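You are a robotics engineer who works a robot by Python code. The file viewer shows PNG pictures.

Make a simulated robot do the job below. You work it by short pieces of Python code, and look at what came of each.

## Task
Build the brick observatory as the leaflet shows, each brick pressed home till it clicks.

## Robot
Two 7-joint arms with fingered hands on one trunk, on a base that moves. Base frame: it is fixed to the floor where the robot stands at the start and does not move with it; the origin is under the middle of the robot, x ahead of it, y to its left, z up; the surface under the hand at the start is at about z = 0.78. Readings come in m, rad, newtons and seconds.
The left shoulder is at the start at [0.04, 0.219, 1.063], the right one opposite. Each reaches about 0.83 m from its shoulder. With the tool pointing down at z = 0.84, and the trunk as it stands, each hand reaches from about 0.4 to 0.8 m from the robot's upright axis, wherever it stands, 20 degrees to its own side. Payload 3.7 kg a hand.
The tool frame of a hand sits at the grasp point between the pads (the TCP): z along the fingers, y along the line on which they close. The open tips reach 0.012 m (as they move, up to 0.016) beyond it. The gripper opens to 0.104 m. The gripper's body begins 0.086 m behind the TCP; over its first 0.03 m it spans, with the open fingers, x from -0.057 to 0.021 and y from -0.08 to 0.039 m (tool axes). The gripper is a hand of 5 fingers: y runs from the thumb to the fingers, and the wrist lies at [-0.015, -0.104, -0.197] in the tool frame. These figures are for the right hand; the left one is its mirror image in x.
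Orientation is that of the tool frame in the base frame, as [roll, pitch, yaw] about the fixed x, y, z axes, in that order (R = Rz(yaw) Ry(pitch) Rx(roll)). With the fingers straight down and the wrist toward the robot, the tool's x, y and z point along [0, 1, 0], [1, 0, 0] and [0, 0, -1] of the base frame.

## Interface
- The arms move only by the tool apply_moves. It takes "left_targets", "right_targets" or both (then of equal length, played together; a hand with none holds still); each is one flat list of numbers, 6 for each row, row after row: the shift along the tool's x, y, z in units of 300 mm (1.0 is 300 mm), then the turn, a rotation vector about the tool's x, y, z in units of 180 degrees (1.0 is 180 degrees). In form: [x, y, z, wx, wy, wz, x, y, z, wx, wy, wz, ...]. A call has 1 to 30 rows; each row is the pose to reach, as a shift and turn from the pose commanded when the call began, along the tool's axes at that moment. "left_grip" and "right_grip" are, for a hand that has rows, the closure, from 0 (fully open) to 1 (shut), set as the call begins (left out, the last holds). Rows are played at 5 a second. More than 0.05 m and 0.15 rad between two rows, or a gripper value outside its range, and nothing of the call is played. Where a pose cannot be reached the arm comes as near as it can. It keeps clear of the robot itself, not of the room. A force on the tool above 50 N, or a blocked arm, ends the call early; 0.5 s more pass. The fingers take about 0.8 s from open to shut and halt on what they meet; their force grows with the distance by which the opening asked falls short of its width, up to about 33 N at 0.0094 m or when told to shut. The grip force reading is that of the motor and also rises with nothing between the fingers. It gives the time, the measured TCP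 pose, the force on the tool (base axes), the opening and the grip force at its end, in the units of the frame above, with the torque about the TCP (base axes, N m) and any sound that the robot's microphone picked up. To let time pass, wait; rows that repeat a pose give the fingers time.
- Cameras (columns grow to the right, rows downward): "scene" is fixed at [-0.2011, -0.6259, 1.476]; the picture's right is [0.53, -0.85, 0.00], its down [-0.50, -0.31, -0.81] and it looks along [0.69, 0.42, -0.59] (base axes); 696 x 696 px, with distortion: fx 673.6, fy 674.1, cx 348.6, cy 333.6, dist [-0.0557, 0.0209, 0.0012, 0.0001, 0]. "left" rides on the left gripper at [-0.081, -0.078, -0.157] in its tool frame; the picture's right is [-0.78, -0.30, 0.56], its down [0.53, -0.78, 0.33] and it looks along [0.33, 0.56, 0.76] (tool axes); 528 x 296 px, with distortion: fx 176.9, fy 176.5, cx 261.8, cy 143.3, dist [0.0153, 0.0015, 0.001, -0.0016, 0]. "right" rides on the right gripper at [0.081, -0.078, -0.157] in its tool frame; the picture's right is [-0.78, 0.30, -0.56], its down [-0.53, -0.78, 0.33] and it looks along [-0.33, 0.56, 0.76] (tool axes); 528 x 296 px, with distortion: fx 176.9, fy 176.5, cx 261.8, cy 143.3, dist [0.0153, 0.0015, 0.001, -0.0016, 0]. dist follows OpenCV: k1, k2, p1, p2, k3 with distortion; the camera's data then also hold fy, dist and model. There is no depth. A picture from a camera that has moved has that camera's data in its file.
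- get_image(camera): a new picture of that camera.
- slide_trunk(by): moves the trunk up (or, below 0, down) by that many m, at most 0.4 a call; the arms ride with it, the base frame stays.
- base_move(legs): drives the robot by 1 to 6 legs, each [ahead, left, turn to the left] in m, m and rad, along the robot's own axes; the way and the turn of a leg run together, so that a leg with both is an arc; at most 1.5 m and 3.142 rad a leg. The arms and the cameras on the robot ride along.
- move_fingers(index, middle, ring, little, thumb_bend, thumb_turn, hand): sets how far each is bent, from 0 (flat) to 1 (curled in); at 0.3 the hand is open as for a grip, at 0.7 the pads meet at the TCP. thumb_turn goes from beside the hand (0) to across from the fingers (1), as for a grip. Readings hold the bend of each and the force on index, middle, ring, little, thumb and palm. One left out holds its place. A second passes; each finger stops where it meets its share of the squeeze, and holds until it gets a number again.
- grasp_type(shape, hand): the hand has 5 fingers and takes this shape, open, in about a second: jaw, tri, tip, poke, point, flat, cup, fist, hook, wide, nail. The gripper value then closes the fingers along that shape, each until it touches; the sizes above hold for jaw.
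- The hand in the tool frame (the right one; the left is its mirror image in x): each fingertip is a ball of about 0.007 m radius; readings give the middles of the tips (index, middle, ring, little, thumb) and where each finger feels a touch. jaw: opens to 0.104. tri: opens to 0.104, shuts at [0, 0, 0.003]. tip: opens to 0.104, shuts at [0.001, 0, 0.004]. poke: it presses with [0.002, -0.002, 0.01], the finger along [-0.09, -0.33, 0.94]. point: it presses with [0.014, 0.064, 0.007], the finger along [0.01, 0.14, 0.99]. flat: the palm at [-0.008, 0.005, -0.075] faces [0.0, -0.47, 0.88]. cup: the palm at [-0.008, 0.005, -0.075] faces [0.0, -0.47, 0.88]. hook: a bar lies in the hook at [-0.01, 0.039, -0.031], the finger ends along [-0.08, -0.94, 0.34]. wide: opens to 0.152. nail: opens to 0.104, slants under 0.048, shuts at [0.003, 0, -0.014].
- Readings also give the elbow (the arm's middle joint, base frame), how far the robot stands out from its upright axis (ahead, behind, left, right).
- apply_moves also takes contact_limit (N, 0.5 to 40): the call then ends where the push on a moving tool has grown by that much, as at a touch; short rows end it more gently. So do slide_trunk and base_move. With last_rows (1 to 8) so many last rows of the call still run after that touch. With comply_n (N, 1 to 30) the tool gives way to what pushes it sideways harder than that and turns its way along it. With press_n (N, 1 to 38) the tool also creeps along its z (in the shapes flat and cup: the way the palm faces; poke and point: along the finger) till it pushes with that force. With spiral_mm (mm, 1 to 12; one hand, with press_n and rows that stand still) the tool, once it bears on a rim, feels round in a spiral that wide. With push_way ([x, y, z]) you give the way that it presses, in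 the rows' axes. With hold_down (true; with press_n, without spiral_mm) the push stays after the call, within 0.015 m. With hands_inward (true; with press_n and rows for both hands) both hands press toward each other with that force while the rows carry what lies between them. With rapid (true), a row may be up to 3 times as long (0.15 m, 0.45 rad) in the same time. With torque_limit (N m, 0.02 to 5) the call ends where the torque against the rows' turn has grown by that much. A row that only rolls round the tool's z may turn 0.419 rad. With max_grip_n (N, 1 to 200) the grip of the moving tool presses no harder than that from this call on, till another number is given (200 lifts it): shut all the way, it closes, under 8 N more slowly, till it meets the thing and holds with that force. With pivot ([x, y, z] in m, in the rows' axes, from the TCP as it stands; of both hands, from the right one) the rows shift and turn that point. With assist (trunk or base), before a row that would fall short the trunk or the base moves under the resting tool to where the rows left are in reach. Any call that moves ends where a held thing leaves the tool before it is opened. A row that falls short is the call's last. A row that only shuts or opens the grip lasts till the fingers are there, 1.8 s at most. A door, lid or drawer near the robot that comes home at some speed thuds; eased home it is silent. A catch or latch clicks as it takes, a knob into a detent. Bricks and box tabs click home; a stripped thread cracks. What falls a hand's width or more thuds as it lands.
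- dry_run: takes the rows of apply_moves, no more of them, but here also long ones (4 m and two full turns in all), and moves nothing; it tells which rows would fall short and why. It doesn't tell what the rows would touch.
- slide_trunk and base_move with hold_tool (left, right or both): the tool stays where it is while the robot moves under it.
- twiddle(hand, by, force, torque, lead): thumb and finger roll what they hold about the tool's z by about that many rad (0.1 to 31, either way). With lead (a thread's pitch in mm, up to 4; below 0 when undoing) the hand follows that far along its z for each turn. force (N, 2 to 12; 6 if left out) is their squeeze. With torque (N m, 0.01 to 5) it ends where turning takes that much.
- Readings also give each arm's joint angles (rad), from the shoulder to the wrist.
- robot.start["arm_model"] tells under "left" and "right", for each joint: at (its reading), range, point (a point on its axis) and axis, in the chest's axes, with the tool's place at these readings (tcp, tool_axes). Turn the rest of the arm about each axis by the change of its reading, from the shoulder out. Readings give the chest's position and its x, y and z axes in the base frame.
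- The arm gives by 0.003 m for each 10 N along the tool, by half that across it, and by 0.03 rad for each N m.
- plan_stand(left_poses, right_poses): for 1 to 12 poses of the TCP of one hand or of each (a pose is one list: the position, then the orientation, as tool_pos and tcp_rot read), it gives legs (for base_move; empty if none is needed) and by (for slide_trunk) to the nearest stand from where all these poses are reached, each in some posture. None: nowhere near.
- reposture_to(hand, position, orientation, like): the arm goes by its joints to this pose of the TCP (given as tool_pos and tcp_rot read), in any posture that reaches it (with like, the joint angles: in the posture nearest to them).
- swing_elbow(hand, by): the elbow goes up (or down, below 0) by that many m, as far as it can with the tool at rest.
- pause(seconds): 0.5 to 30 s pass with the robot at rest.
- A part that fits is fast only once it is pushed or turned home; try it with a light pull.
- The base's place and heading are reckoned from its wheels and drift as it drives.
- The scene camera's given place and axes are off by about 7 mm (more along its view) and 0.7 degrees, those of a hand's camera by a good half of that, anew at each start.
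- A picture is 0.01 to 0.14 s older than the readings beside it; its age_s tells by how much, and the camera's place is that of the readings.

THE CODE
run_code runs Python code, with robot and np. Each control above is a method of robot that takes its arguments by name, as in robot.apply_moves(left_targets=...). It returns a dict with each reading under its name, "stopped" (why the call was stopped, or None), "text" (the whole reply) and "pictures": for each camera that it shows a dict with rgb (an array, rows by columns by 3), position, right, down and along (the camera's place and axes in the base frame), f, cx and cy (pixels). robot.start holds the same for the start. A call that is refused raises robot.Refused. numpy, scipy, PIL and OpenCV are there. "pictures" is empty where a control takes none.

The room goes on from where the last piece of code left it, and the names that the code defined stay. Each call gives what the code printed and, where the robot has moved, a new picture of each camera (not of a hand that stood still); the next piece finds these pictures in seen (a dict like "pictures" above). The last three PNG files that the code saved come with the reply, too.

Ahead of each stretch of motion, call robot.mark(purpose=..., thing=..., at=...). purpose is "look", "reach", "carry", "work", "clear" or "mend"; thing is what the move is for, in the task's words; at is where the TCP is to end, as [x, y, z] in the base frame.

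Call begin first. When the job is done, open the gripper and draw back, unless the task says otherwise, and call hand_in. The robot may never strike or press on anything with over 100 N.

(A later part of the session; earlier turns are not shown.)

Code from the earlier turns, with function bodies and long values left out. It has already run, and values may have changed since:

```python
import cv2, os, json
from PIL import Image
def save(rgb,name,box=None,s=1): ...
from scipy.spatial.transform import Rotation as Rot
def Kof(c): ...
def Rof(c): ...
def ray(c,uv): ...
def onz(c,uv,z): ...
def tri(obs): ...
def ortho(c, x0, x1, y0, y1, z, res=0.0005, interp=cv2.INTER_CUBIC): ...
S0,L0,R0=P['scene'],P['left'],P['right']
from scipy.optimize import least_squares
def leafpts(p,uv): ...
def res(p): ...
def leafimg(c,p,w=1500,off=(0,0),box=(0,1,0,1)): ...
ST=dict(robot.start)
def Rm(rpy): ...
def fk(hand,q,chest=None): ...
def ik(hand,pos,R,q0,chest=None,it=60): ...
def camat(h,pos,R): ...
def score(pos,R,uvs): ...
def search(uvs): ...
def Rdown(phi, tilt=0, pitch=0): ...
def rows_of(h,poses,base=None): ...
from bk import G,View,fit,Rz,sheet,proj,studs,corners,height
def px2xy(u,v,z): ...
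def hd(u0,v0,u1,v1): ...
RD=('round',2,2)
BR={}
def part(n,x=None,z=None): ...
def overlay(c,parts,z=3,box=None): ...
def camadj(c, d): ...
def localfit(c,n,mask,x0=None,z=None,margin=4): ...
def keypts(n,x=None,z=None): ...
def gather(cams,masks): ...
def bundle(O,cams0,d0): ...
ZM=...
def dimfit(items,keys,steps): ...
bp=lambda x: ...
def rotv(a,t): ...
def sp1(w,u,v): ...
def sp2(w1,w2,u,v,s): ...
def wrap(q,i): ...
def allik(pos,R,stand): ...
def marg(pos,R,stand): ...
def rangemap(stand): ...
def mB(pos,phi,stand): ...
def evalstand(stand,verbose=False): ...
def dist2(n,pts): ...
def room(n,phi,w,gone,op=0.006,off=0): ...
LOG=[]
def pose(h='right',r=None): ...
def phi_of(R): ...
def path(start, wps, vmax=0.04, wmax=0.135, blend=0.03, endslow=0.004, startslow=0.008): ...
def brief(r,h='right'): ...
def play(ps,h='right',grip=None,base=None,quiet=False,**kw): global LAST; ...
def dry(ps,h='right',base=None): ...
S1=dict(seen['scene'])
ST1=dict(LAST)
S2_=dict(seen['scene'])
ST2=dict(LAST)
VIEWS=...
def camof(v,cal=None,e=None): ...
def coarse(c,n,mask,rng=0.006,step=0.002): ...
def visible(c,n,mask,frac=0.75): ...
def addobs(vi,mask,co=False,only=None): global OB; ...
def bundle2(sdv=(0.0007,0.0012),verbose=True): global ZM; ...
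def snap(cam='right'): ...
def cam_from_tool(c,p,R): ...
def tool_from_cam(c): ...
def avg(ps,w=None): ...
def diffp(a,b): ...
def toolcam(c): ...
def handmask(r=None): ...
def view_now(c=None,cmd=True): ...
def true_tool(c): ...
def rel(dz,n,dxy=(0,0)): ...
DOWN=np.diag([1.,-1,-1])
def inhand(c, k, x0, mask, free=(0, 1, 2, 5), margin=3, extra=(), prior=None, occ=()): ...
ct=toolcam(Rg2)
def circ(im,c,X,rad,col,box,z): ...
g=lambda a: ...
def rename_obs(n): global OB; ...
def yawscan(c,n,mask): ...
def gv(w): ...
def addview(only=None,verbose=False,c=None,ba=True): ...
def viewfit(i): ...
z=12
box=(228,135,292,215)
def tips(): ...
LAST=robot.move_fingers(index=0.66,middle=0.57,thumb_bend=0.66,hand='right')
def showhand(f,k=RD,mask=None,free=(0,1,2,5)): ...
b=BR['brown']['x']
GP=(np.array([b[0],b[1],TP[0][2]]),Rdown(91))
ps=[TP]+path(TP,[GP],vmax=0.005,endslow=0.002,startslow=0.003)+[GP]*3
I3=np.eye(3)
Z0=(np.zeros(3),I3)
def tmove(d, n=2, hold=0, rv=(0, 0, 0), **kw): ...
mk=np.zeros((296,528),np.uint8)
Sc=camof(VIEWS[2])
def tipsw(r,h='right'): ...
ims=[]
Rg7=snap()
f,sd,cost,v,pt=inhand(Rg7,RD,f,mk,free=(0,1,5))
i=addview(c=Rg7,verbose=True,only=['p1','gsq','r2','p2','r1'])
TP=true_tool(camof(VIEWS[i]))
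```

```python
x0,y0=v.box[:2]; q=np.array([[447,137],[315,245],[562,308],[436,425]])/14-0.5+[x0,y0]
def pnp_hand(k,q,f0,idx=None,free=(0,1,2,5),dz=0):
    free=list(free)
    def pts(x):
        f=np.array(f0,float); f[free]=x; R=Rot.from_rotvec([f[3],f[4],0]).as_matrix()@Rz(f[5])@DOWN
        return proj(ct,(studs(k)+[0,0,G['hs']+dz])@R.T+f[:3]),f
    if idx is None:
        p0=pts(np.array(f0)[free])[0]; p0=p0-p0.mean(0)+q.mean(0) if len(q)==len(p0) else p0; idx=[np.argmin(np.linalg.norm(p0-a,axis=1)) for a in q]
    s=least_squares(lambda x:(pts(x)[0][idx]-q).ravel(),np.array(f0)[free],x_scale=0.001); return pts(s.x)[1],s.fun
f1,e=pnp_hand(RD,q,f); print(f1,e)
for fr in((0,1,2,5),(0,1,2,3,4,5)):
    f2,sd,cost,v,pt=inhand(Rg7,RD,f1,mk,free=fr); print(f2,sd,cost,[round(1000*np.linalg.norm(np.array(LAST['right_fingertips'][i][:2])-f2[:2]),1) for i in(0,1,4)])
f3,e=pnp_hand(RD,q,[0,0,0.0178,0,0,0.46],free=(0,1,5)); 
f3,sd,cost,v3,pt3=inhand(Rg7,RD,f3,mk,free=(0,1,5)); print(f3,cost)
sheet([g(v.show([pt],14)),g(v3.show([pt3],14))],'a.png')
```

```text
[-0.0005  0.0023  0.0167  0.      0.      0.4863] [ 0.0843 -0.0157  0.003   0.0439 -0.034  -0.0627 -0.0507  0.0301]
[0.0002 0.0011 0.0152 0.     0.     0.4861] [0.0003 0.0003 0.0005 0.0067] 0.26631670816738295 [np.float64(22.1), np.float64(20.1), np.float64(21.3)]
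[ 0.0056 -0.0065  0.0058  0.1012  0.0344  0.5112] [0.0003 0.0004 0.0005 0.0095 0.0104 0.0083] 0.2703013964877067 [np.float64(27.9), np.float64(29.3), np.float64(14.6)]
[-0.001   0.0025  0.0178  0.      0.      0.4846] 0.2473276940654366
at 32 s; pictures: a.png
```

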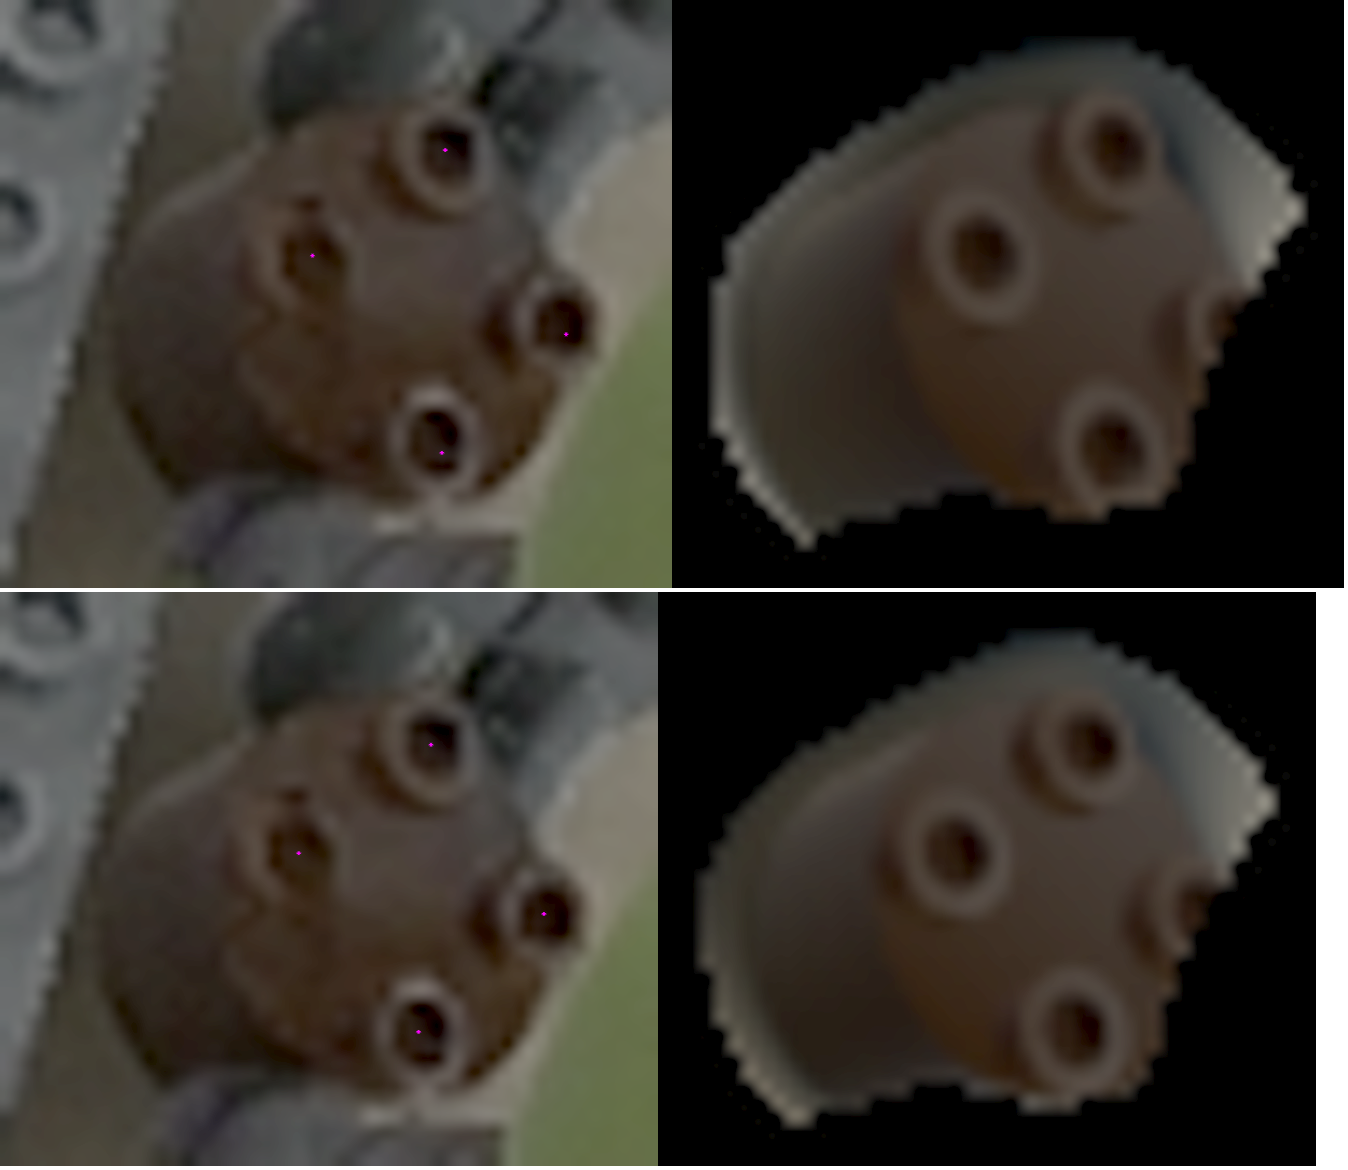

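```python
robot.mark(purpose='carry',thing='brown round brick',at=[0.352,-0.486,0.806])
r=tmove([0,0,-0.005],2,1); tips()
Rg8=snap()
sheet([g(overlay(toolcam(c),[],z,box)) for c in(Rg7,Rg8)],'a.png',1700)
```

```text
t=32.8 stop=None pos=[ 0.396  -0.1737  0.8055] phi=91.12 tilt=[-0.44  0.17] F=[0.7, 0.5, 4.9] T=[0.05, -0.02, -0.03] w=0.0269 gf=1.4 ff=[0.0, 0.0, 0.1, 0.1, 0.0, 0.0] q=[1.648, 1.501, -1.864, 1.965, 2.119, -1.084, -1.241] el=[0.1631, -0.4206, 1.0634]
    right joints allow a turn about the tool's z of : [1.571, -2.618]
   tips [0.0085, 0.0205, 0.0032] [-0.0086, 0.0191, 0.0042] [0.0002, -0.0208, 0.0021] [0.6, 0.6, 0.98, 0.99, 0.59, 1.0]
at 33 s; pictures: scene, right, a.png
```

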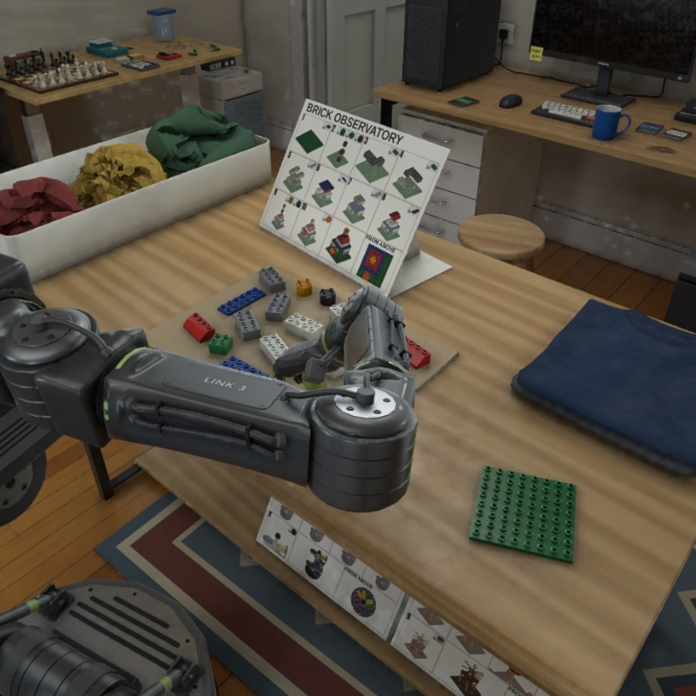

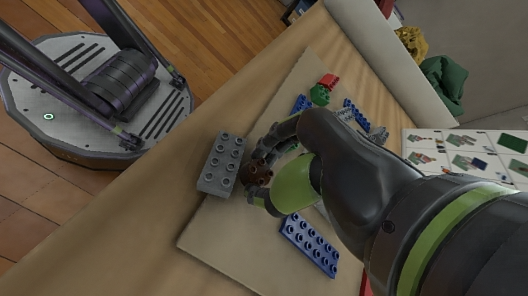

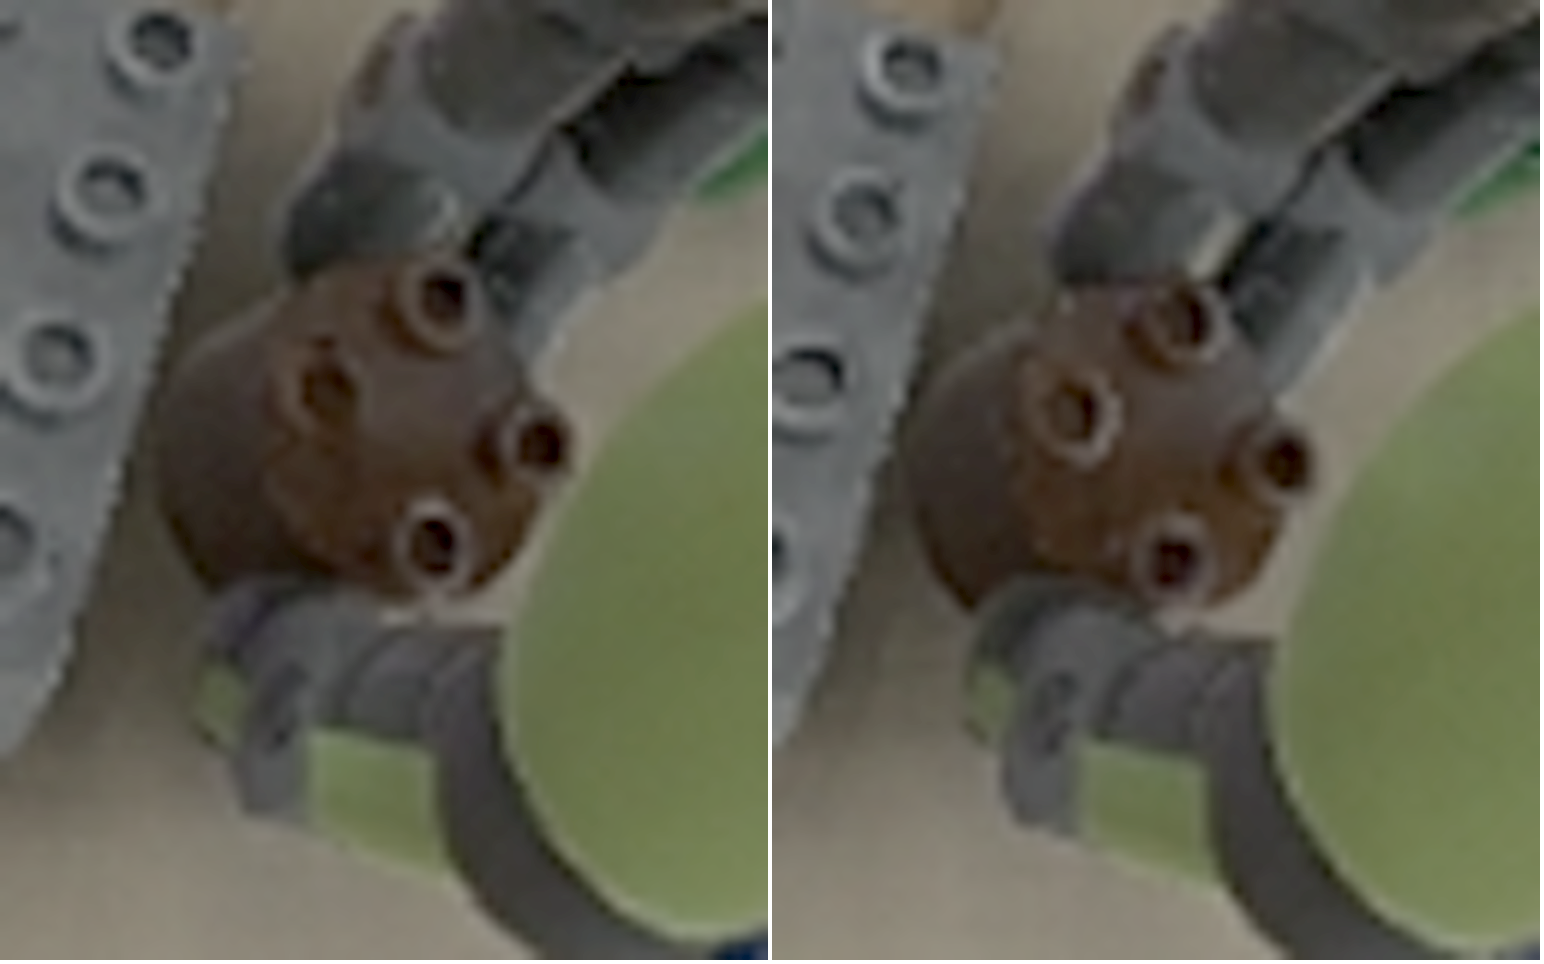

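```python
LAST=robot.pause(seconds=1.0); brief(LAST); tips()
Rg9=snap(); Sg=snap('scene')
sheet([g(overlay(toolcam(c),[],z,box)) for c in(Rg8,Rg9)],'a.png',1700)
save(g(Rg9['rgb']),'b.png',None,3)
```

```text
t=33.8 stop=None pos=[ 0.3967 -0.175   0.8036] phi=91.24 tilt=[-0.32  0.17] F=[0.0, -0.8, 1.7] T=[-0.02, -0.02, -0.01] w=0.029 gf=5.9 ff=[0.0, 0.0, 0.0, 0.0, 0.0, 0.1] q=[1.646, 1.499, -1.866, 1.963, 2.119, -1.08, -1.241] el=[0.1614, -0.4153, 1.0628]
    left_mean force : [0.1, 0.04, -0.16]
    right_mean force : [0.06, 0.54, 1.96]
   tips [0.0091, 0.0211, 0.0038] [-0.0088, 0.0211, 0.0037] [0.0001, -0.0211, 0.0025] [0.59, 0.59, 0.96, 0.97, 0.58, 1.0]
at 34 s; pictures: scene, a.png, b.png
```

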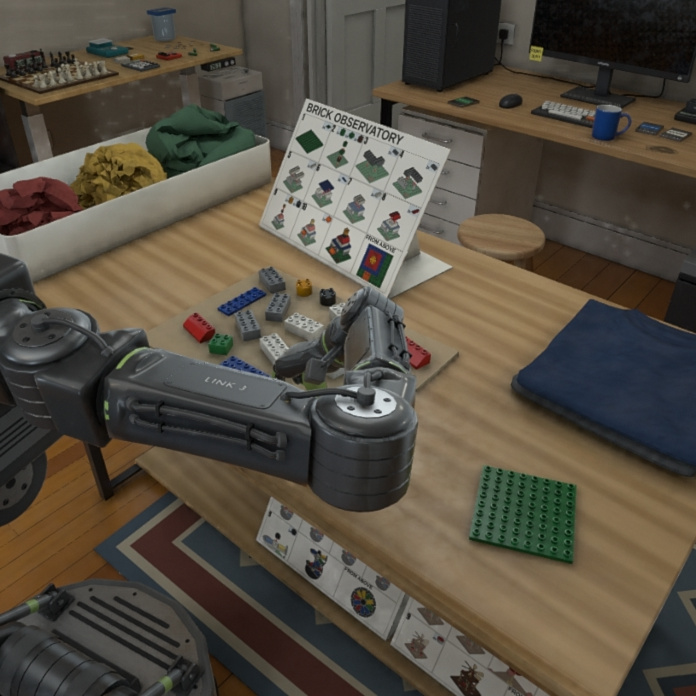

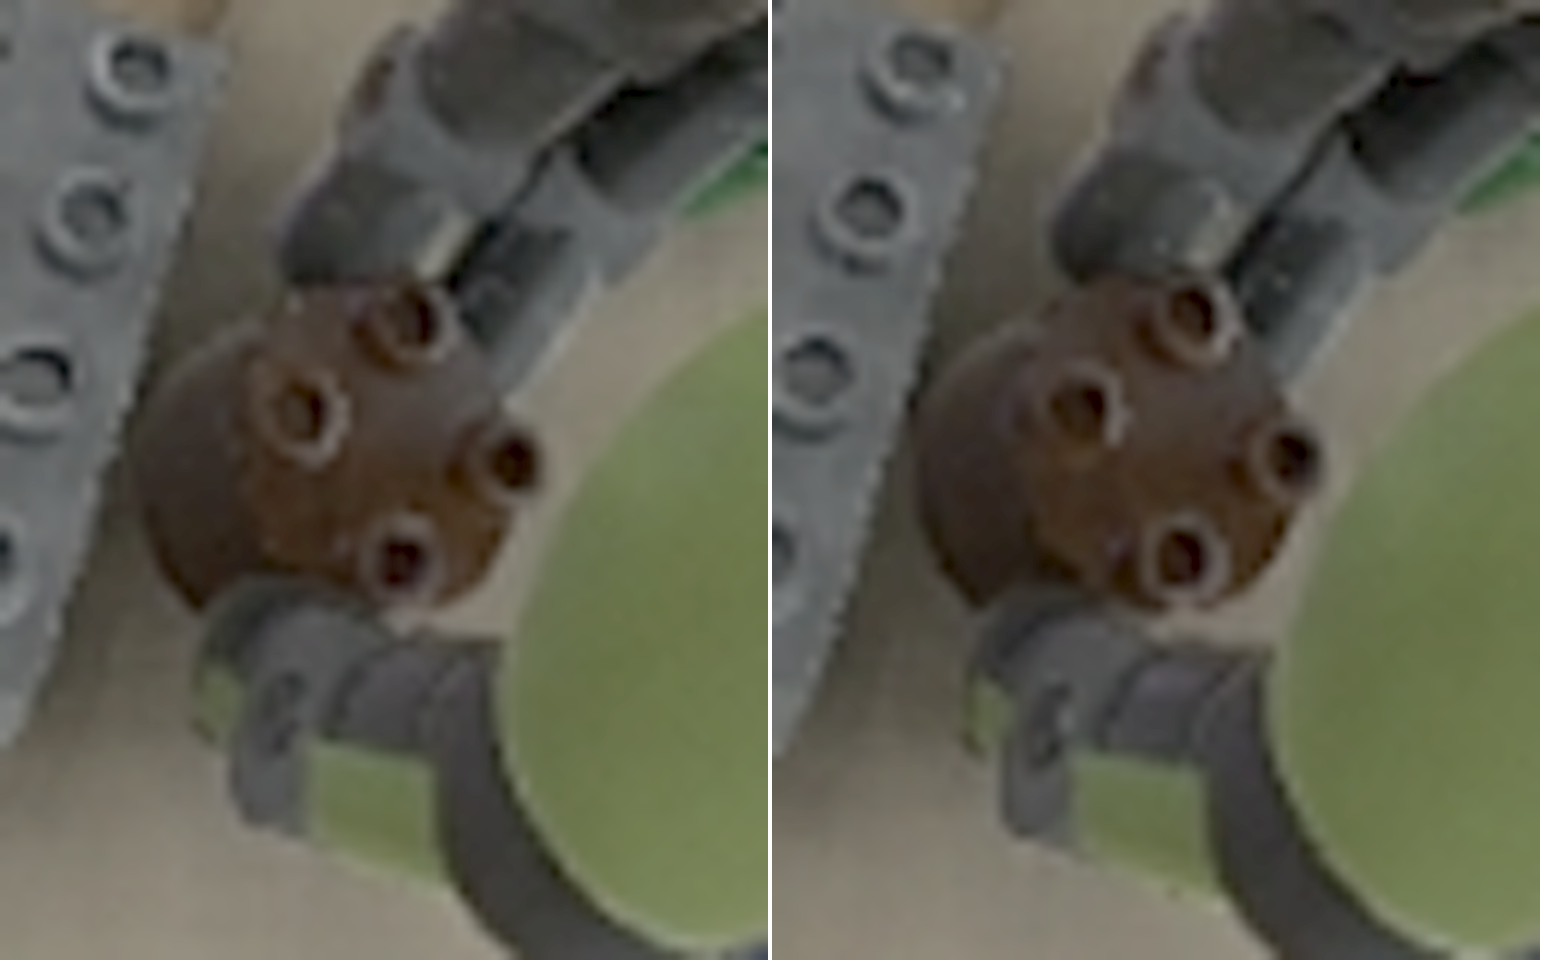

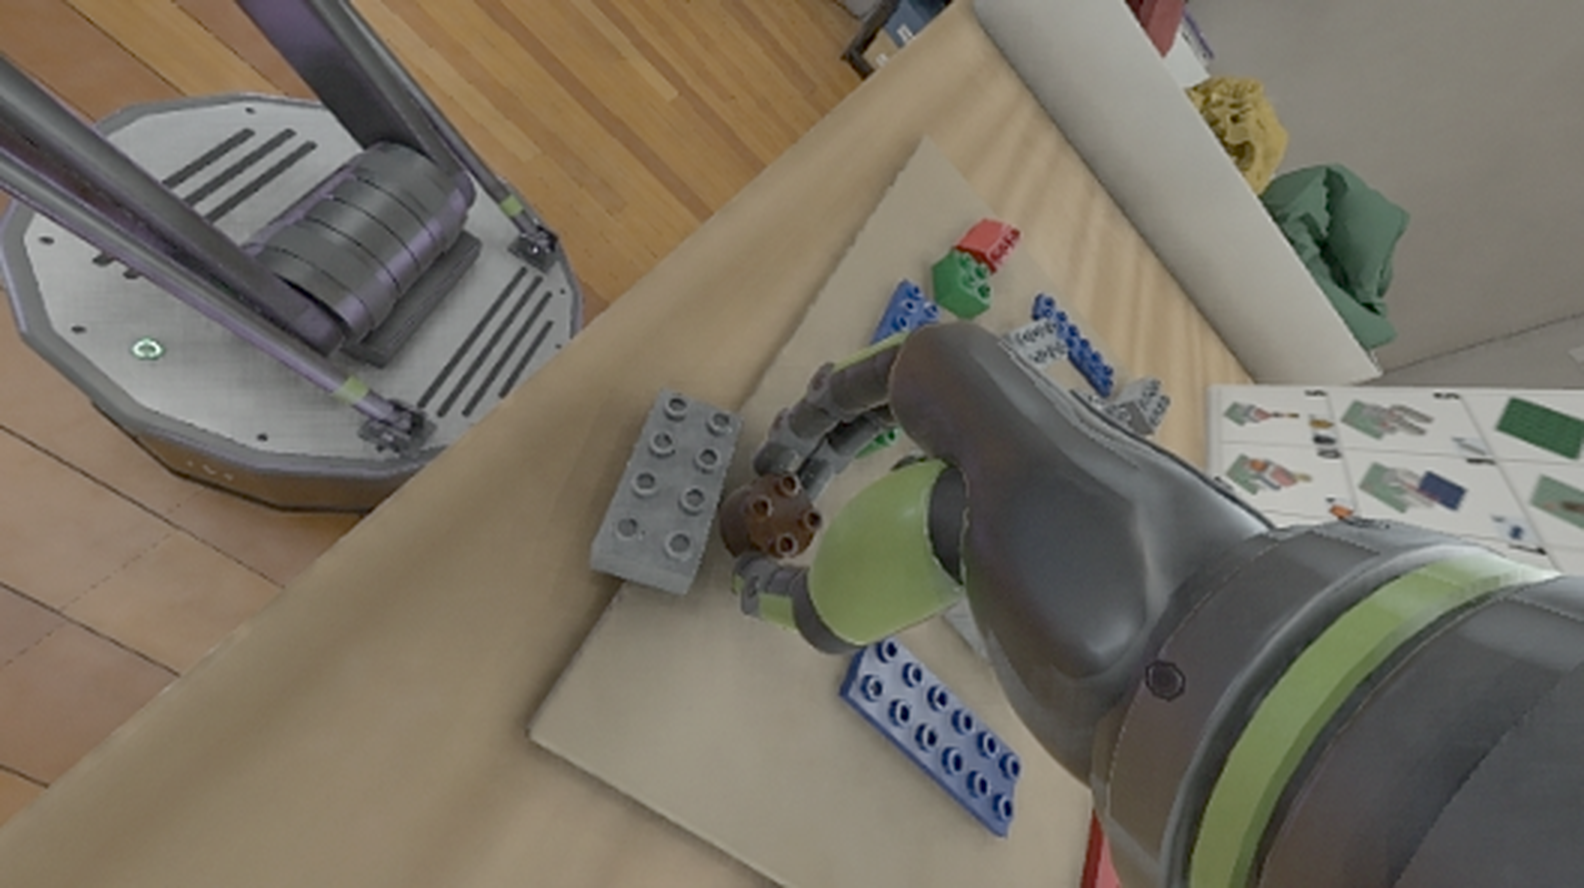

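```python
robot.mark(purpose='mend',thing='brown round brick',at=[0.397,-0.172,ZM+0.0205])
i=addview(c=Rg9,verbose=True,only=['p1','gsq','r2','p2','r1']); TP=true_tool(camof(VIEWS[i])); h=TP[0][2]-ZM; print(h)
def scan_hand(c,k,f,mask,rng=0.004,step=0.001):
    ct=toolcam(c); pt=lambda f:(k,np.array(f[:3]),Rot.from_rotvec([f[3],f[4],0]).as_matrix()@Rz(f[5])@DOWN,'h')
    v=View(ct,[pt(f)],5,mask=mask,S=2); best=[]
    for dx in np.arange(-rng,rng+1e-6,step):
        for dy in np.arange(-rng,rng+1e-6,step):
            f2=np.array(f,float)+[dx,dy,0,0,0,0]; v.keys=None; best.append((v.solve(v.basis([pt(f2)]))[-1],f2))
    return min(best,key=lambda t:t[0])[1]
def where(h,yaw,c=None):
    c=snap() if c is None else c
    f=scan_hand(c,RD,[0,0.002,h,0,0,yaw],mk); f,sd,cost,v,pt=inhand(c,RD,f,mk,free=(0,1,5)); print('   brick',f[[0,1,2,5]],round(cost,3),[round(1000*np.linalg.norm(np.array(LAST['right_fingertips'][i][:2])-f[:2]),1) for i in(0,1,4)]); 
    return f,g(overlay(toolcam(c),[pt],8,box))
f,im=where(h,0.485,Rg9); ims=[im]
dz=h-0.0205
r=play([(np.zeros(3),I3),(np.array([f[0]+0.0015,f[1]-0.002,dz]),I3),(np.array([f[0]+0.0015,f[1]-0.002,dz]),I3),(np.array([f[0]+0.0015,f[1]-0.002,dz]),I3)],base=Z0,grip=gv(0.038)); tips()
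f,im=where(0.0205,f[5]); ims.append(im)
sheet(ims,'a.png')
```

```text
[('p1', [0.1, -0.1, 0.5]), ('gsq', [-0.0, 0.7, -0.8]), ('r2', [0.1, 0.3, 0.2])]
0.0220294561065153
   brick [-0.0017  0.0026  0.022   0.4793] 0.25 [np.float64(21.5), np.float64(19.8), np.float64(23.7)]
t=35.4 stop=None pos=[ 0.3965 -0.1726  0.8016] phi=91.18 tilt=[-0.38  0.23] F=[-0.6, 0.6, -0.3] T=[0.02, -0.02, 0.01] w=0.0355 gf=0.1 ff=[0.0, 0.0, 0.1, 0.0, 0.0, 0.0] q=[1.642, 1.497, -1.868, 1.963, 2.117, -1.075, -1.243] el=[0.1614, -0.4153, 1.0628]
    left_mean force : [0.0, -0.28, -0.17]
    right_mean force : [0.26, 0.07, -0.23]
    right joints allow a turn about the tool's z of : [1.571, -2.618]
   tips [0.0094, 0.0256, 0.0037] [-0.009, 0.0265, 0.0038] [-0.0004, -0.0275, 0.0035] [0.55, 0.55, 0.95, 0.96, 0.56, 1.0]
   brick [-0.0015  0.0032  0.0205  0.4573] 0.296 [np.float64(24.9), np.float64(24.4), np.float64(30.8)]
at 35 s; pictures: scene, right, a.png
```

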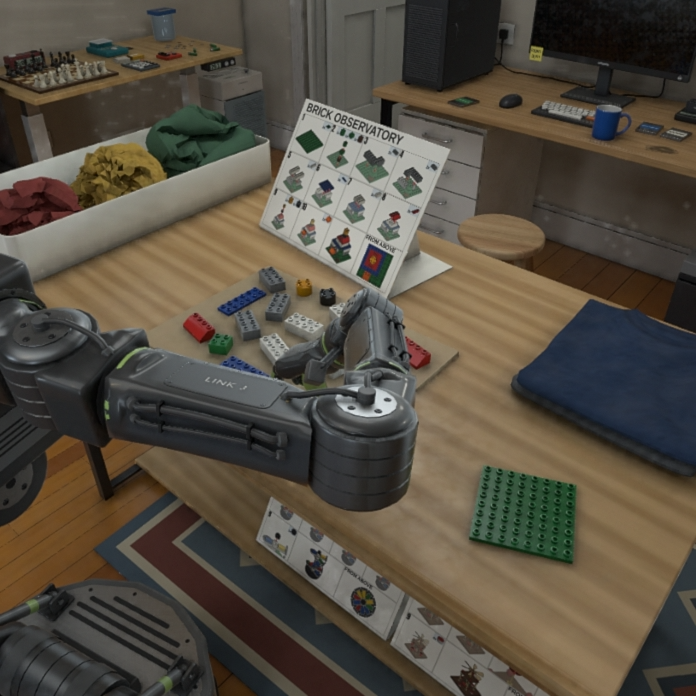

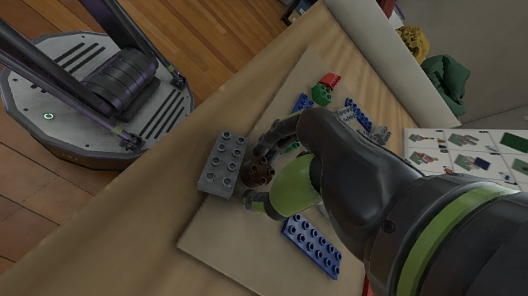

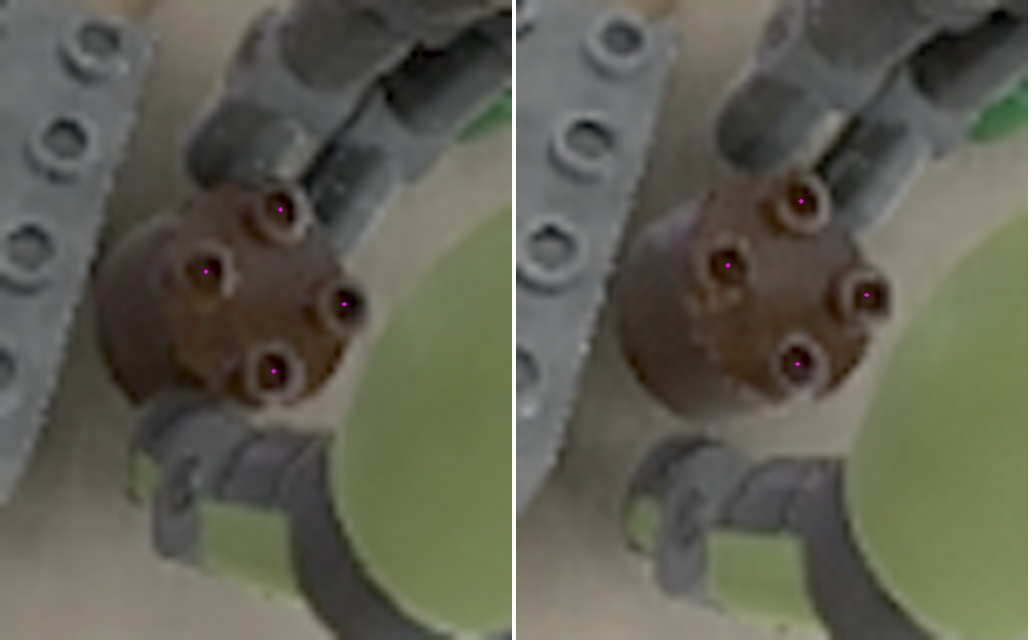

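```python
r=tmove([0,0,0],1,0,grip=1.0,max_grip_n=6); tips()
f,im=where(0.0205,f[5]); ims=[im]
if abs(f[0]+0.0015)<0.003:
    LAST=robot.pause(seconds=0.5); brief(LAST); tips()
    f,im=where(0.0205,f[5]); ims.append(im)
sheet(ims,'a.png')
```

```text
t=36.7 stop=None pos=[ 0.396  -0.1731  0.8025] phi=91.18 tilt=[-0.38  0.23] F=[0.7, 0.8, 3.0] T=[0.0, 0.07, 0.05] w=0.0134 gf=6.2 ff=[0.0, 0.0, 0.1, 0.1, 0.0, 0.0] q=[1.642, 1.497, -1.868, 1.963, 2.119, -1.077, -1.243] el=[0.1614, -0.4153, 1.0628]
    left_mean force : [0.31, -0.06, -0.04]
    right_mean force : [0.24, 0.28, 1.44]
    right joints allow a turn about the tool's z of : [1.571, -2.618]
   tips [0.0083, 0.0176, 0.0048] [-0.0093, 0.0109, 0.0027] [-0.0006, -0.0156, 0.0037] [0.61, 0.67, 0.96, 0.97, 0.65, 1.0]
   brick [0.0033 0.0066 0.0205 0.4933] 0.4 [np.float64(12.1), np.float64(13.4), np.float64(22.6)]
at 37 s; pictures: scene, right, a.png
```

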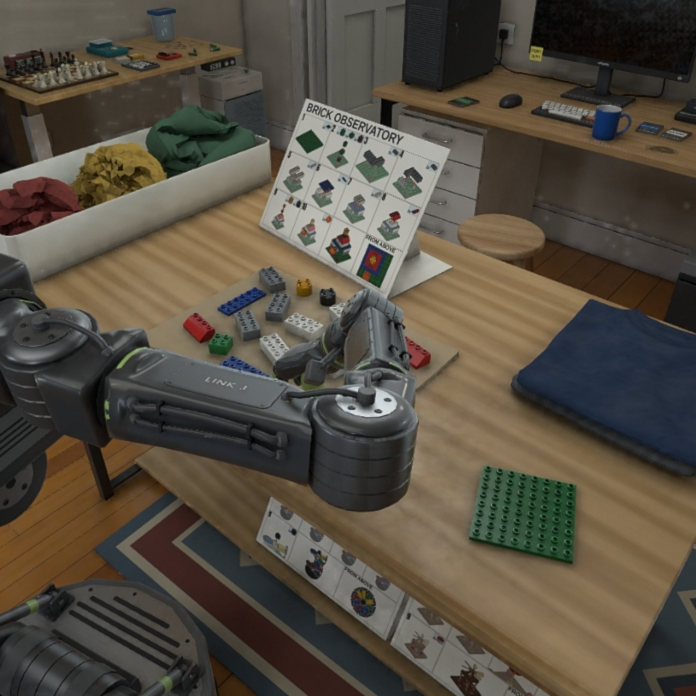

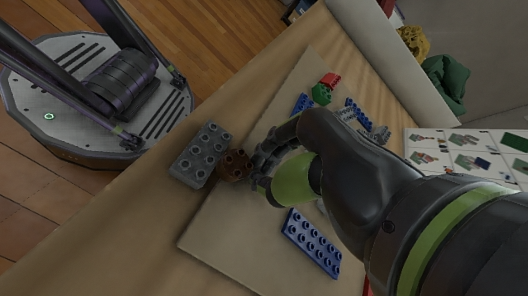

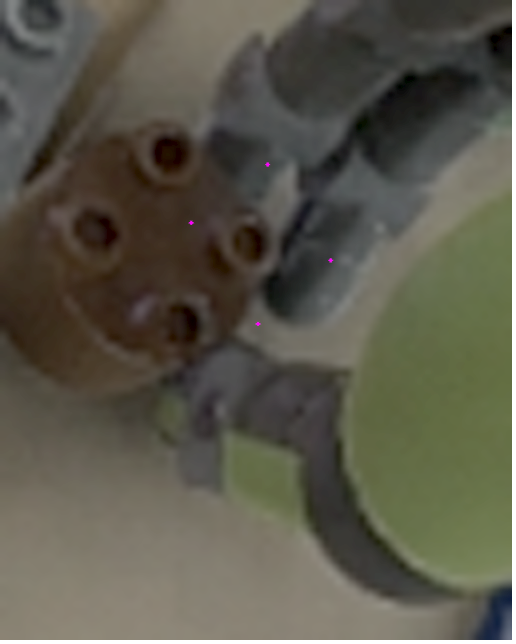

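```python
Rg10=snap(); save(g(Rg10['rgb']),'b.png',(150,100,310,220),9)
i=addview(c=Rg10,verbose=True,only=['p1','gsq','r2','p2','r1']); cN=camof(VIEWS[i]); TP=true_tool(cN); print(TP[0]-[0,0,ZM])
print('edge',onz(cN,[[100,228],[160,177],[220,125]],ZM-0.003))
print(LAST['text'])
```

```text
[('p1', [0.1, -0.0, 0.5]), ('gsq', [-0.0, 0.7, 1.4]), ('r2', [0.0, 0.0, -0.1])]
[ 0.3961 -0.1734  0.0199]
edge [[ 0.305  -0.2649  0.7783]
 [ 0.317  -0.2176  0.7783]
 [ 0.3371 -0.136   0.7783]]
time: 36.7
left_tool_pos: [0.3673, 0.5037, 1.1001]
left_tcp_rot: [-3.14, 0.0, 2.28]
left_wrist_force: [0.5, 0.3, 0.0]
left_mean force: [0.31, -0.06, -0.04]
left_torque: [0.03, -0.02, -0.01]
left_grip_width: 0.1037
left_grip_force: 0.0
left_shape: jaw
left_bend: [0.3, 0.3, 0.3, 0.3, 0.3, 0.97]
left_finger forces: [0.0, 0.0, 0.0, 0.1, 0.0, 0.1]
left_fingertips: [[-0.0052, 0.0578, 0.003], [0.0111, 0.0587, 0.0044], [0.0284, 0.0601, 0.0001], [0.0432, 0.057, -0.0186], [0.0002, -0.0597, 0.0022]]
left_joint angles: [2.344, 1.244, -1.583, 2.056, 1.471, -1.96, 1.264]
left_elbow: [0.1024, 0.6269, 1.1511]
right_tool_pos: [0.396, -0.1731, 0.8025]
right_tcp_rot: [3.135, -0.004, -3.121]
right_wrist_force: [0.7, 0.8, 3.0]
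right_mean force: [0.24, 0.28, 1.44]
right_torque: [0.0, 0.07, 0.05]
right_grip_width: 0.0134
right_grip_force: 6.2
right_shape: tri
right_bend: [0.61, 0.67, 0.96, 0.97, 0.65, 1.0]
right_finger forces: [0.0, 0.0, 0.1, 0.1, 0.0, 0.0]
right_fingertips: [[0.0083, 0.0176, 0.0048], [-0.0093, 0.0109, 0.0027], [-0.0236, -0.0082, -0.0555], [-0.0365, -0.0081, -0.063], [-0.0006, -0.0156, 0.0037]]
right_joint angles: [1.642, 1.497, -1.868, 1.963, 2.119, -1.077, -1.243]
right_elbow: [0.1614, -0.4153, 1.0628]
right joints allow a turn about the tool's z of: [1.571, -2.618]
trunk travel left (down, up): [-0.303, 0.169]
robot x, y, heading: [0.028, 0.1071, 0.103]
stands out: [0.441, 0.398, 0.58, 0.598]
chest position: [0.0281, 0.1061, 1.0645]
chest axes: [[0.9949, 0.1004, -0.0002], [-0.1004, 0.9949, 0.0001], [0.0002, -0.0001, 1.0]]
at 37 s; pictures: b.png
```

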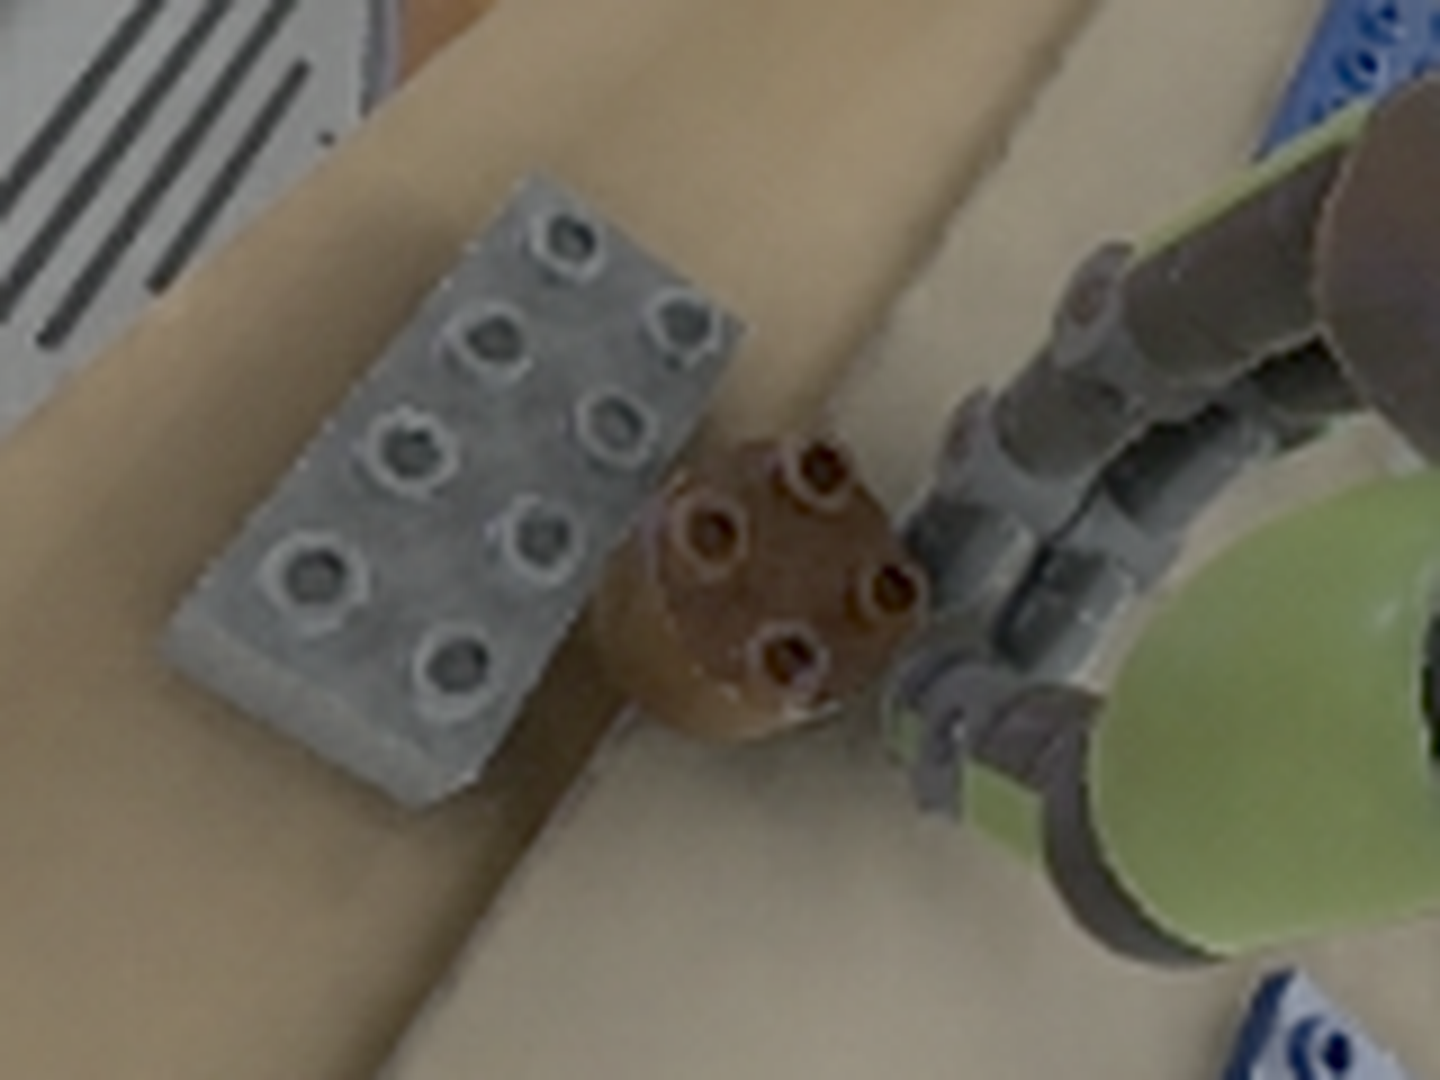

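```python
LAST=robot.pause(seconds=0.5); brief(LAST); tips()
Rg11=snap()
im=overlay(toolcam(Rg11),[],z,box)
for X in np.array(LAST['right_fingertips'])[[0,1,4]]: circ(im,ct,X,0.007,(255,0,0),box,z)
im0=overlay(toolcam(Rg10),[],z,box)
for X in np.array(LOG[-1]['right_fingertips'])[[0,1,4]]: circ(im0,ct,X,0.007,(255,0,0),box,z)
sheet([g(im0),g(im)],'a.png',1700)
```

```text
t=37.8 stop=None pos=[ 0.3965 -0.1736  0.8025] phi=91.18 tilt=[-0.38  0.23] F=[-0.6, 0.3, 0.2] T=[0.03, -0.04, 0.0] w=0.0 gf=6.2 ff=[0.1, 0.0, 0.0, 0.1, 0.0, 0.0] q=[1.641, 1.497, -1.868, 1.963, 2.117, -1.075, -1.243] el=[0.1614, -0.4153, 1.0628]
    left_mean force : [-0.1, 0.22, -0.3]
    right_mean force : [0.0, 0.21, 0.25]
   tips [0.0094, 0.0049, 0.0045] [-0.0096, 0.0041, 0.0039] [0.0003, -0.0047, 0.0037] [0.7, 0.71, 0.95, 0.96, 0.7, 1.0]
at 38 s; pictures: scene, right, a.png
```

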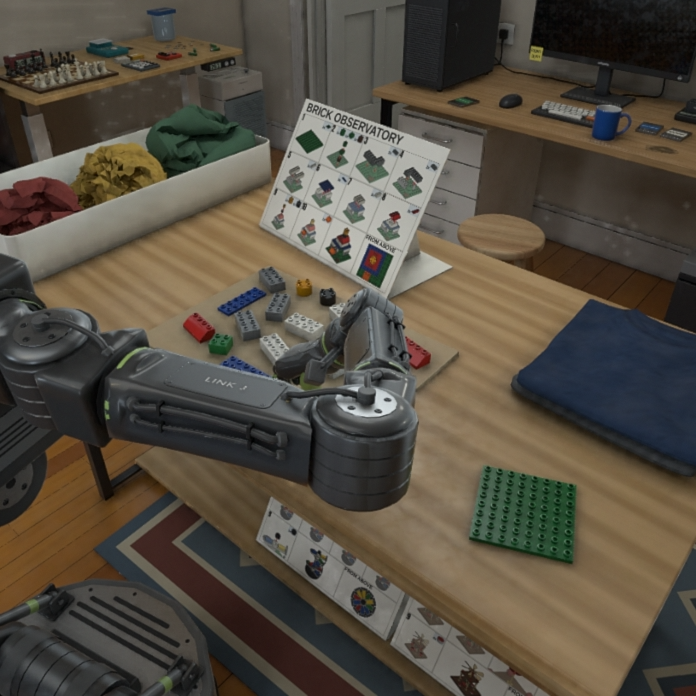

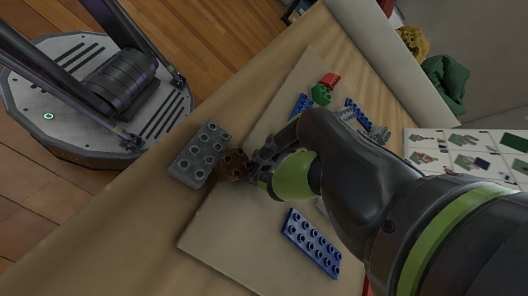

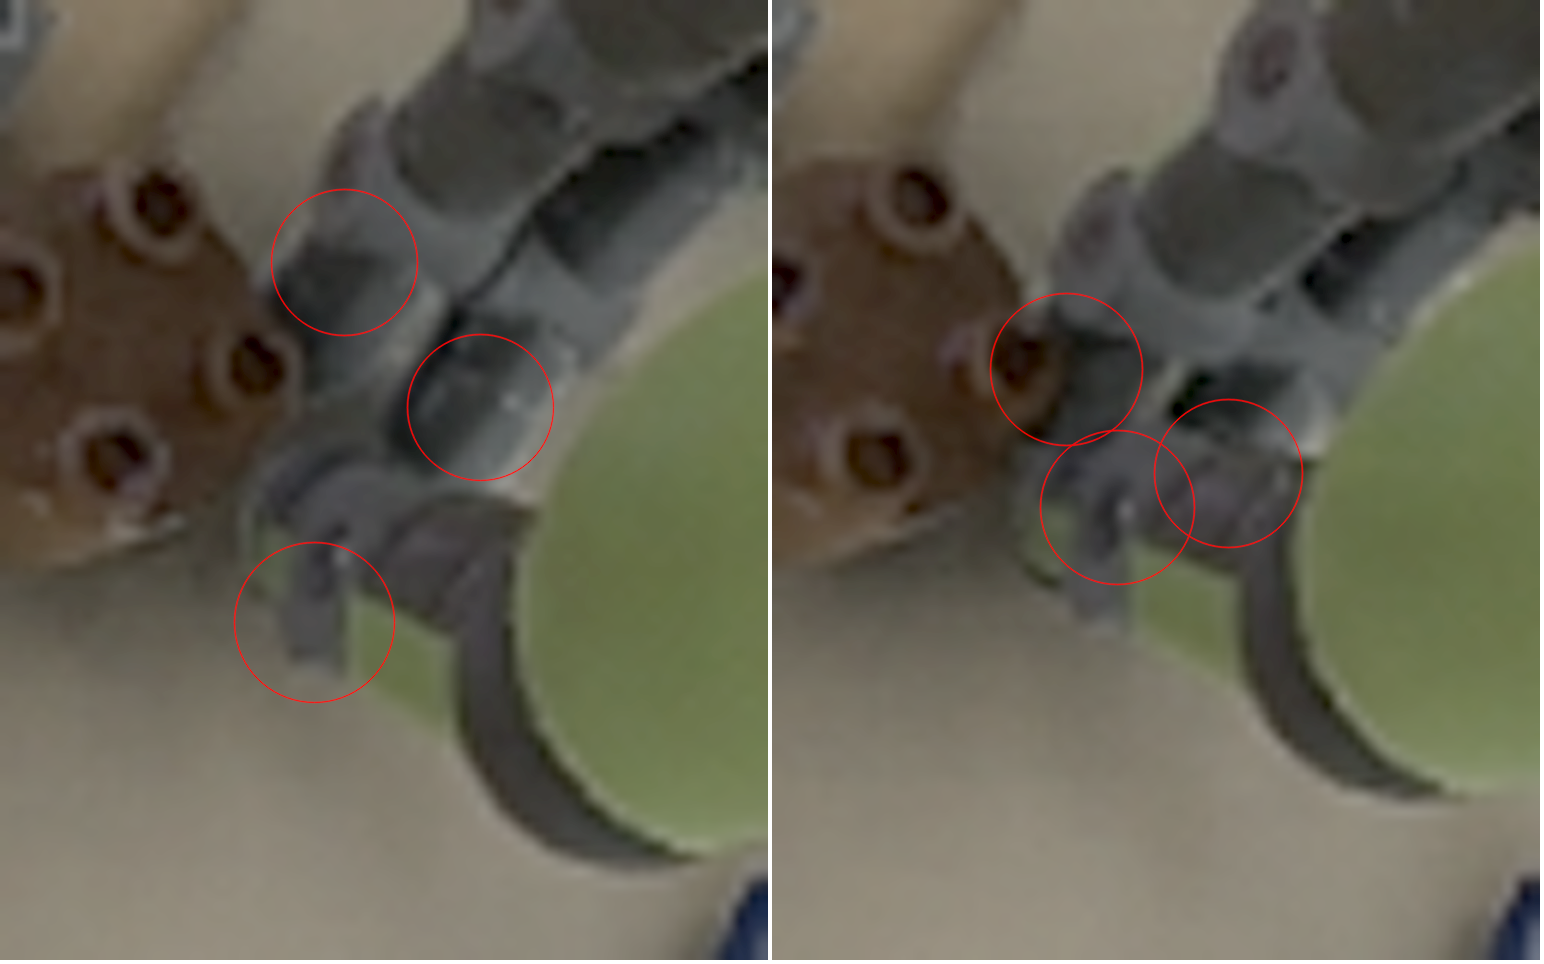

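```python
cN=camof(VIEWS[-1]); ZT=ZM-0.003
X=onz(cN,np.array([[567,241],[684,322],[313,578],[452,665]])/9-0.5+[150,100],ZT+0.0234); d=(X[2]+X[3]-X[0]-X[1]); print(np.linalg.norm(d)/2)
BR['g1']['x']=np.r_[X.mean(0)[:2],np.arctan2(d[1],d[0])]
X=onz(cN,np.array([[820,467],[710,533],[893,588],[787,657]])/9-0.5+[150,100],ZM+0.0234); d=X[0]-X[1]+X[2]-X[3]
BR['brown']['x']=np.r_[X.mean(0)[:2],np.arctan2(d[1],d[0])]; print(BR['g1'],BR['brown'])
BR['g1']['gone']=True; BR['brown']['gone']=True
b=BR['gsq']['x']; print(b)
robot.mark(purpose='reach',thing='green square brick',at=[b[0],b[1],ZM+0.02])
HP=(np.array([b[0],b[1],ZM+0.05]),Rdown(np.degrees(b[2])))
ps=path(TP,[(TP[0]+[0.004,0,0.045],TP[1]),(HP[0]+[0,0,0.02],HP[1]),HP],blend=0.02); print(len(ps),dry(ps,base=TP))
play(ps[:3],base=TP,quiet=True) if False else None
```

```text
0.047063756159977266
{'k': ('brick', 4, 2), 'x': array([ 0.3357, -0.1818, -1.631 ])} {'k': ('round', 2, 2), 'x': array([ 0.3689, -0.1778,  1.0471])}
[0.4698 0.0495 0.3319]
14 every row is in reach
at 38 s; pictures: scene
```

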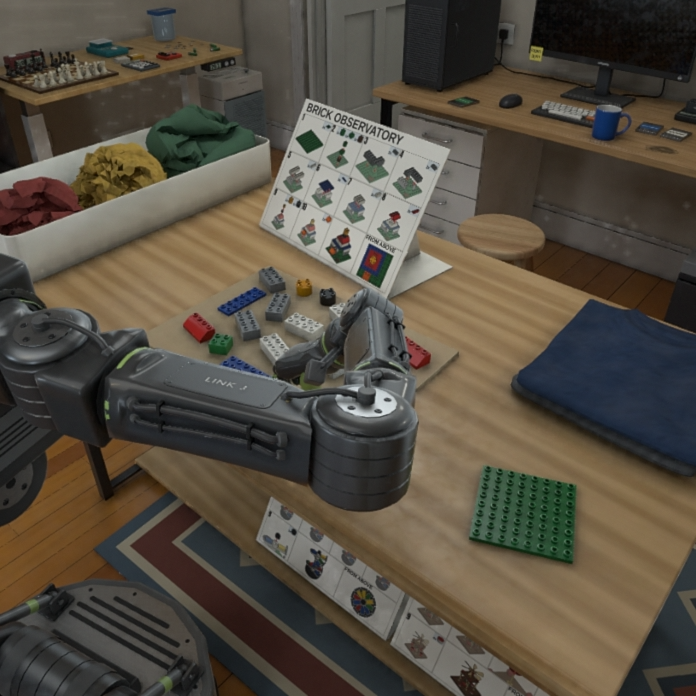

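```python
play(ps,base=TP,grip=gv(0.042)); tips()
i=addview(verbose=True); TP=true_tool(camof(VIEWS[i])); print(TP[0]-[0,0,ZM],phi_of(TP[1]),VIEWS[i]['e']*1000)
Image.fromarray(overlay(camof(VIEWS[i]),[part(n) for n in BR],6,(150,70,370,270))).save('a.png')
```

```text
t=41.7 stop=None pos=[0.4714 0.0504 0.8325] phi=18.86 tilt=[-0.09 -0.29] F=[-0.5, 0.4, -0.3] T=[-0.01, -0.01, -0.02] w=0.0395 gf=0.1 ff=[0.0, 0.0, 0.0, 0.1, 0.1, 0.0] q=[1.681, 0.754, -1.817, 2.217, 0.881, -1.22, 1.405] el=[0.3531, -0.2831, 1.087]
    right joints allow a turn about the tool's z of : [2.269, -4.014]
   tips [0.0094, 0.0288, 0.0036] [-0.0079, 0.0278, 0.0045] [0.0001, -0.029, 0.0037] [0.54, 0.54, 0.95, 0.96, 0.54, 1.0]
[('g4', [1.3, 0.2, 1.4]), ('p2', [-1.3, -1.0, 0.4]), ('p3', [0.0, -0.1, 0.5]), ('gsq', [1.1, -1.9, -10.9]), ('r2', [-0.2, -1.2, 0.4])]
[0.4716 0.054  0.0514] 19.1024696772637 [-2.2354 -3.6741 -0.1711 -0.8652 -1.2003 -5.2849]
at 42 s; pictures: scene, right, a.png
```

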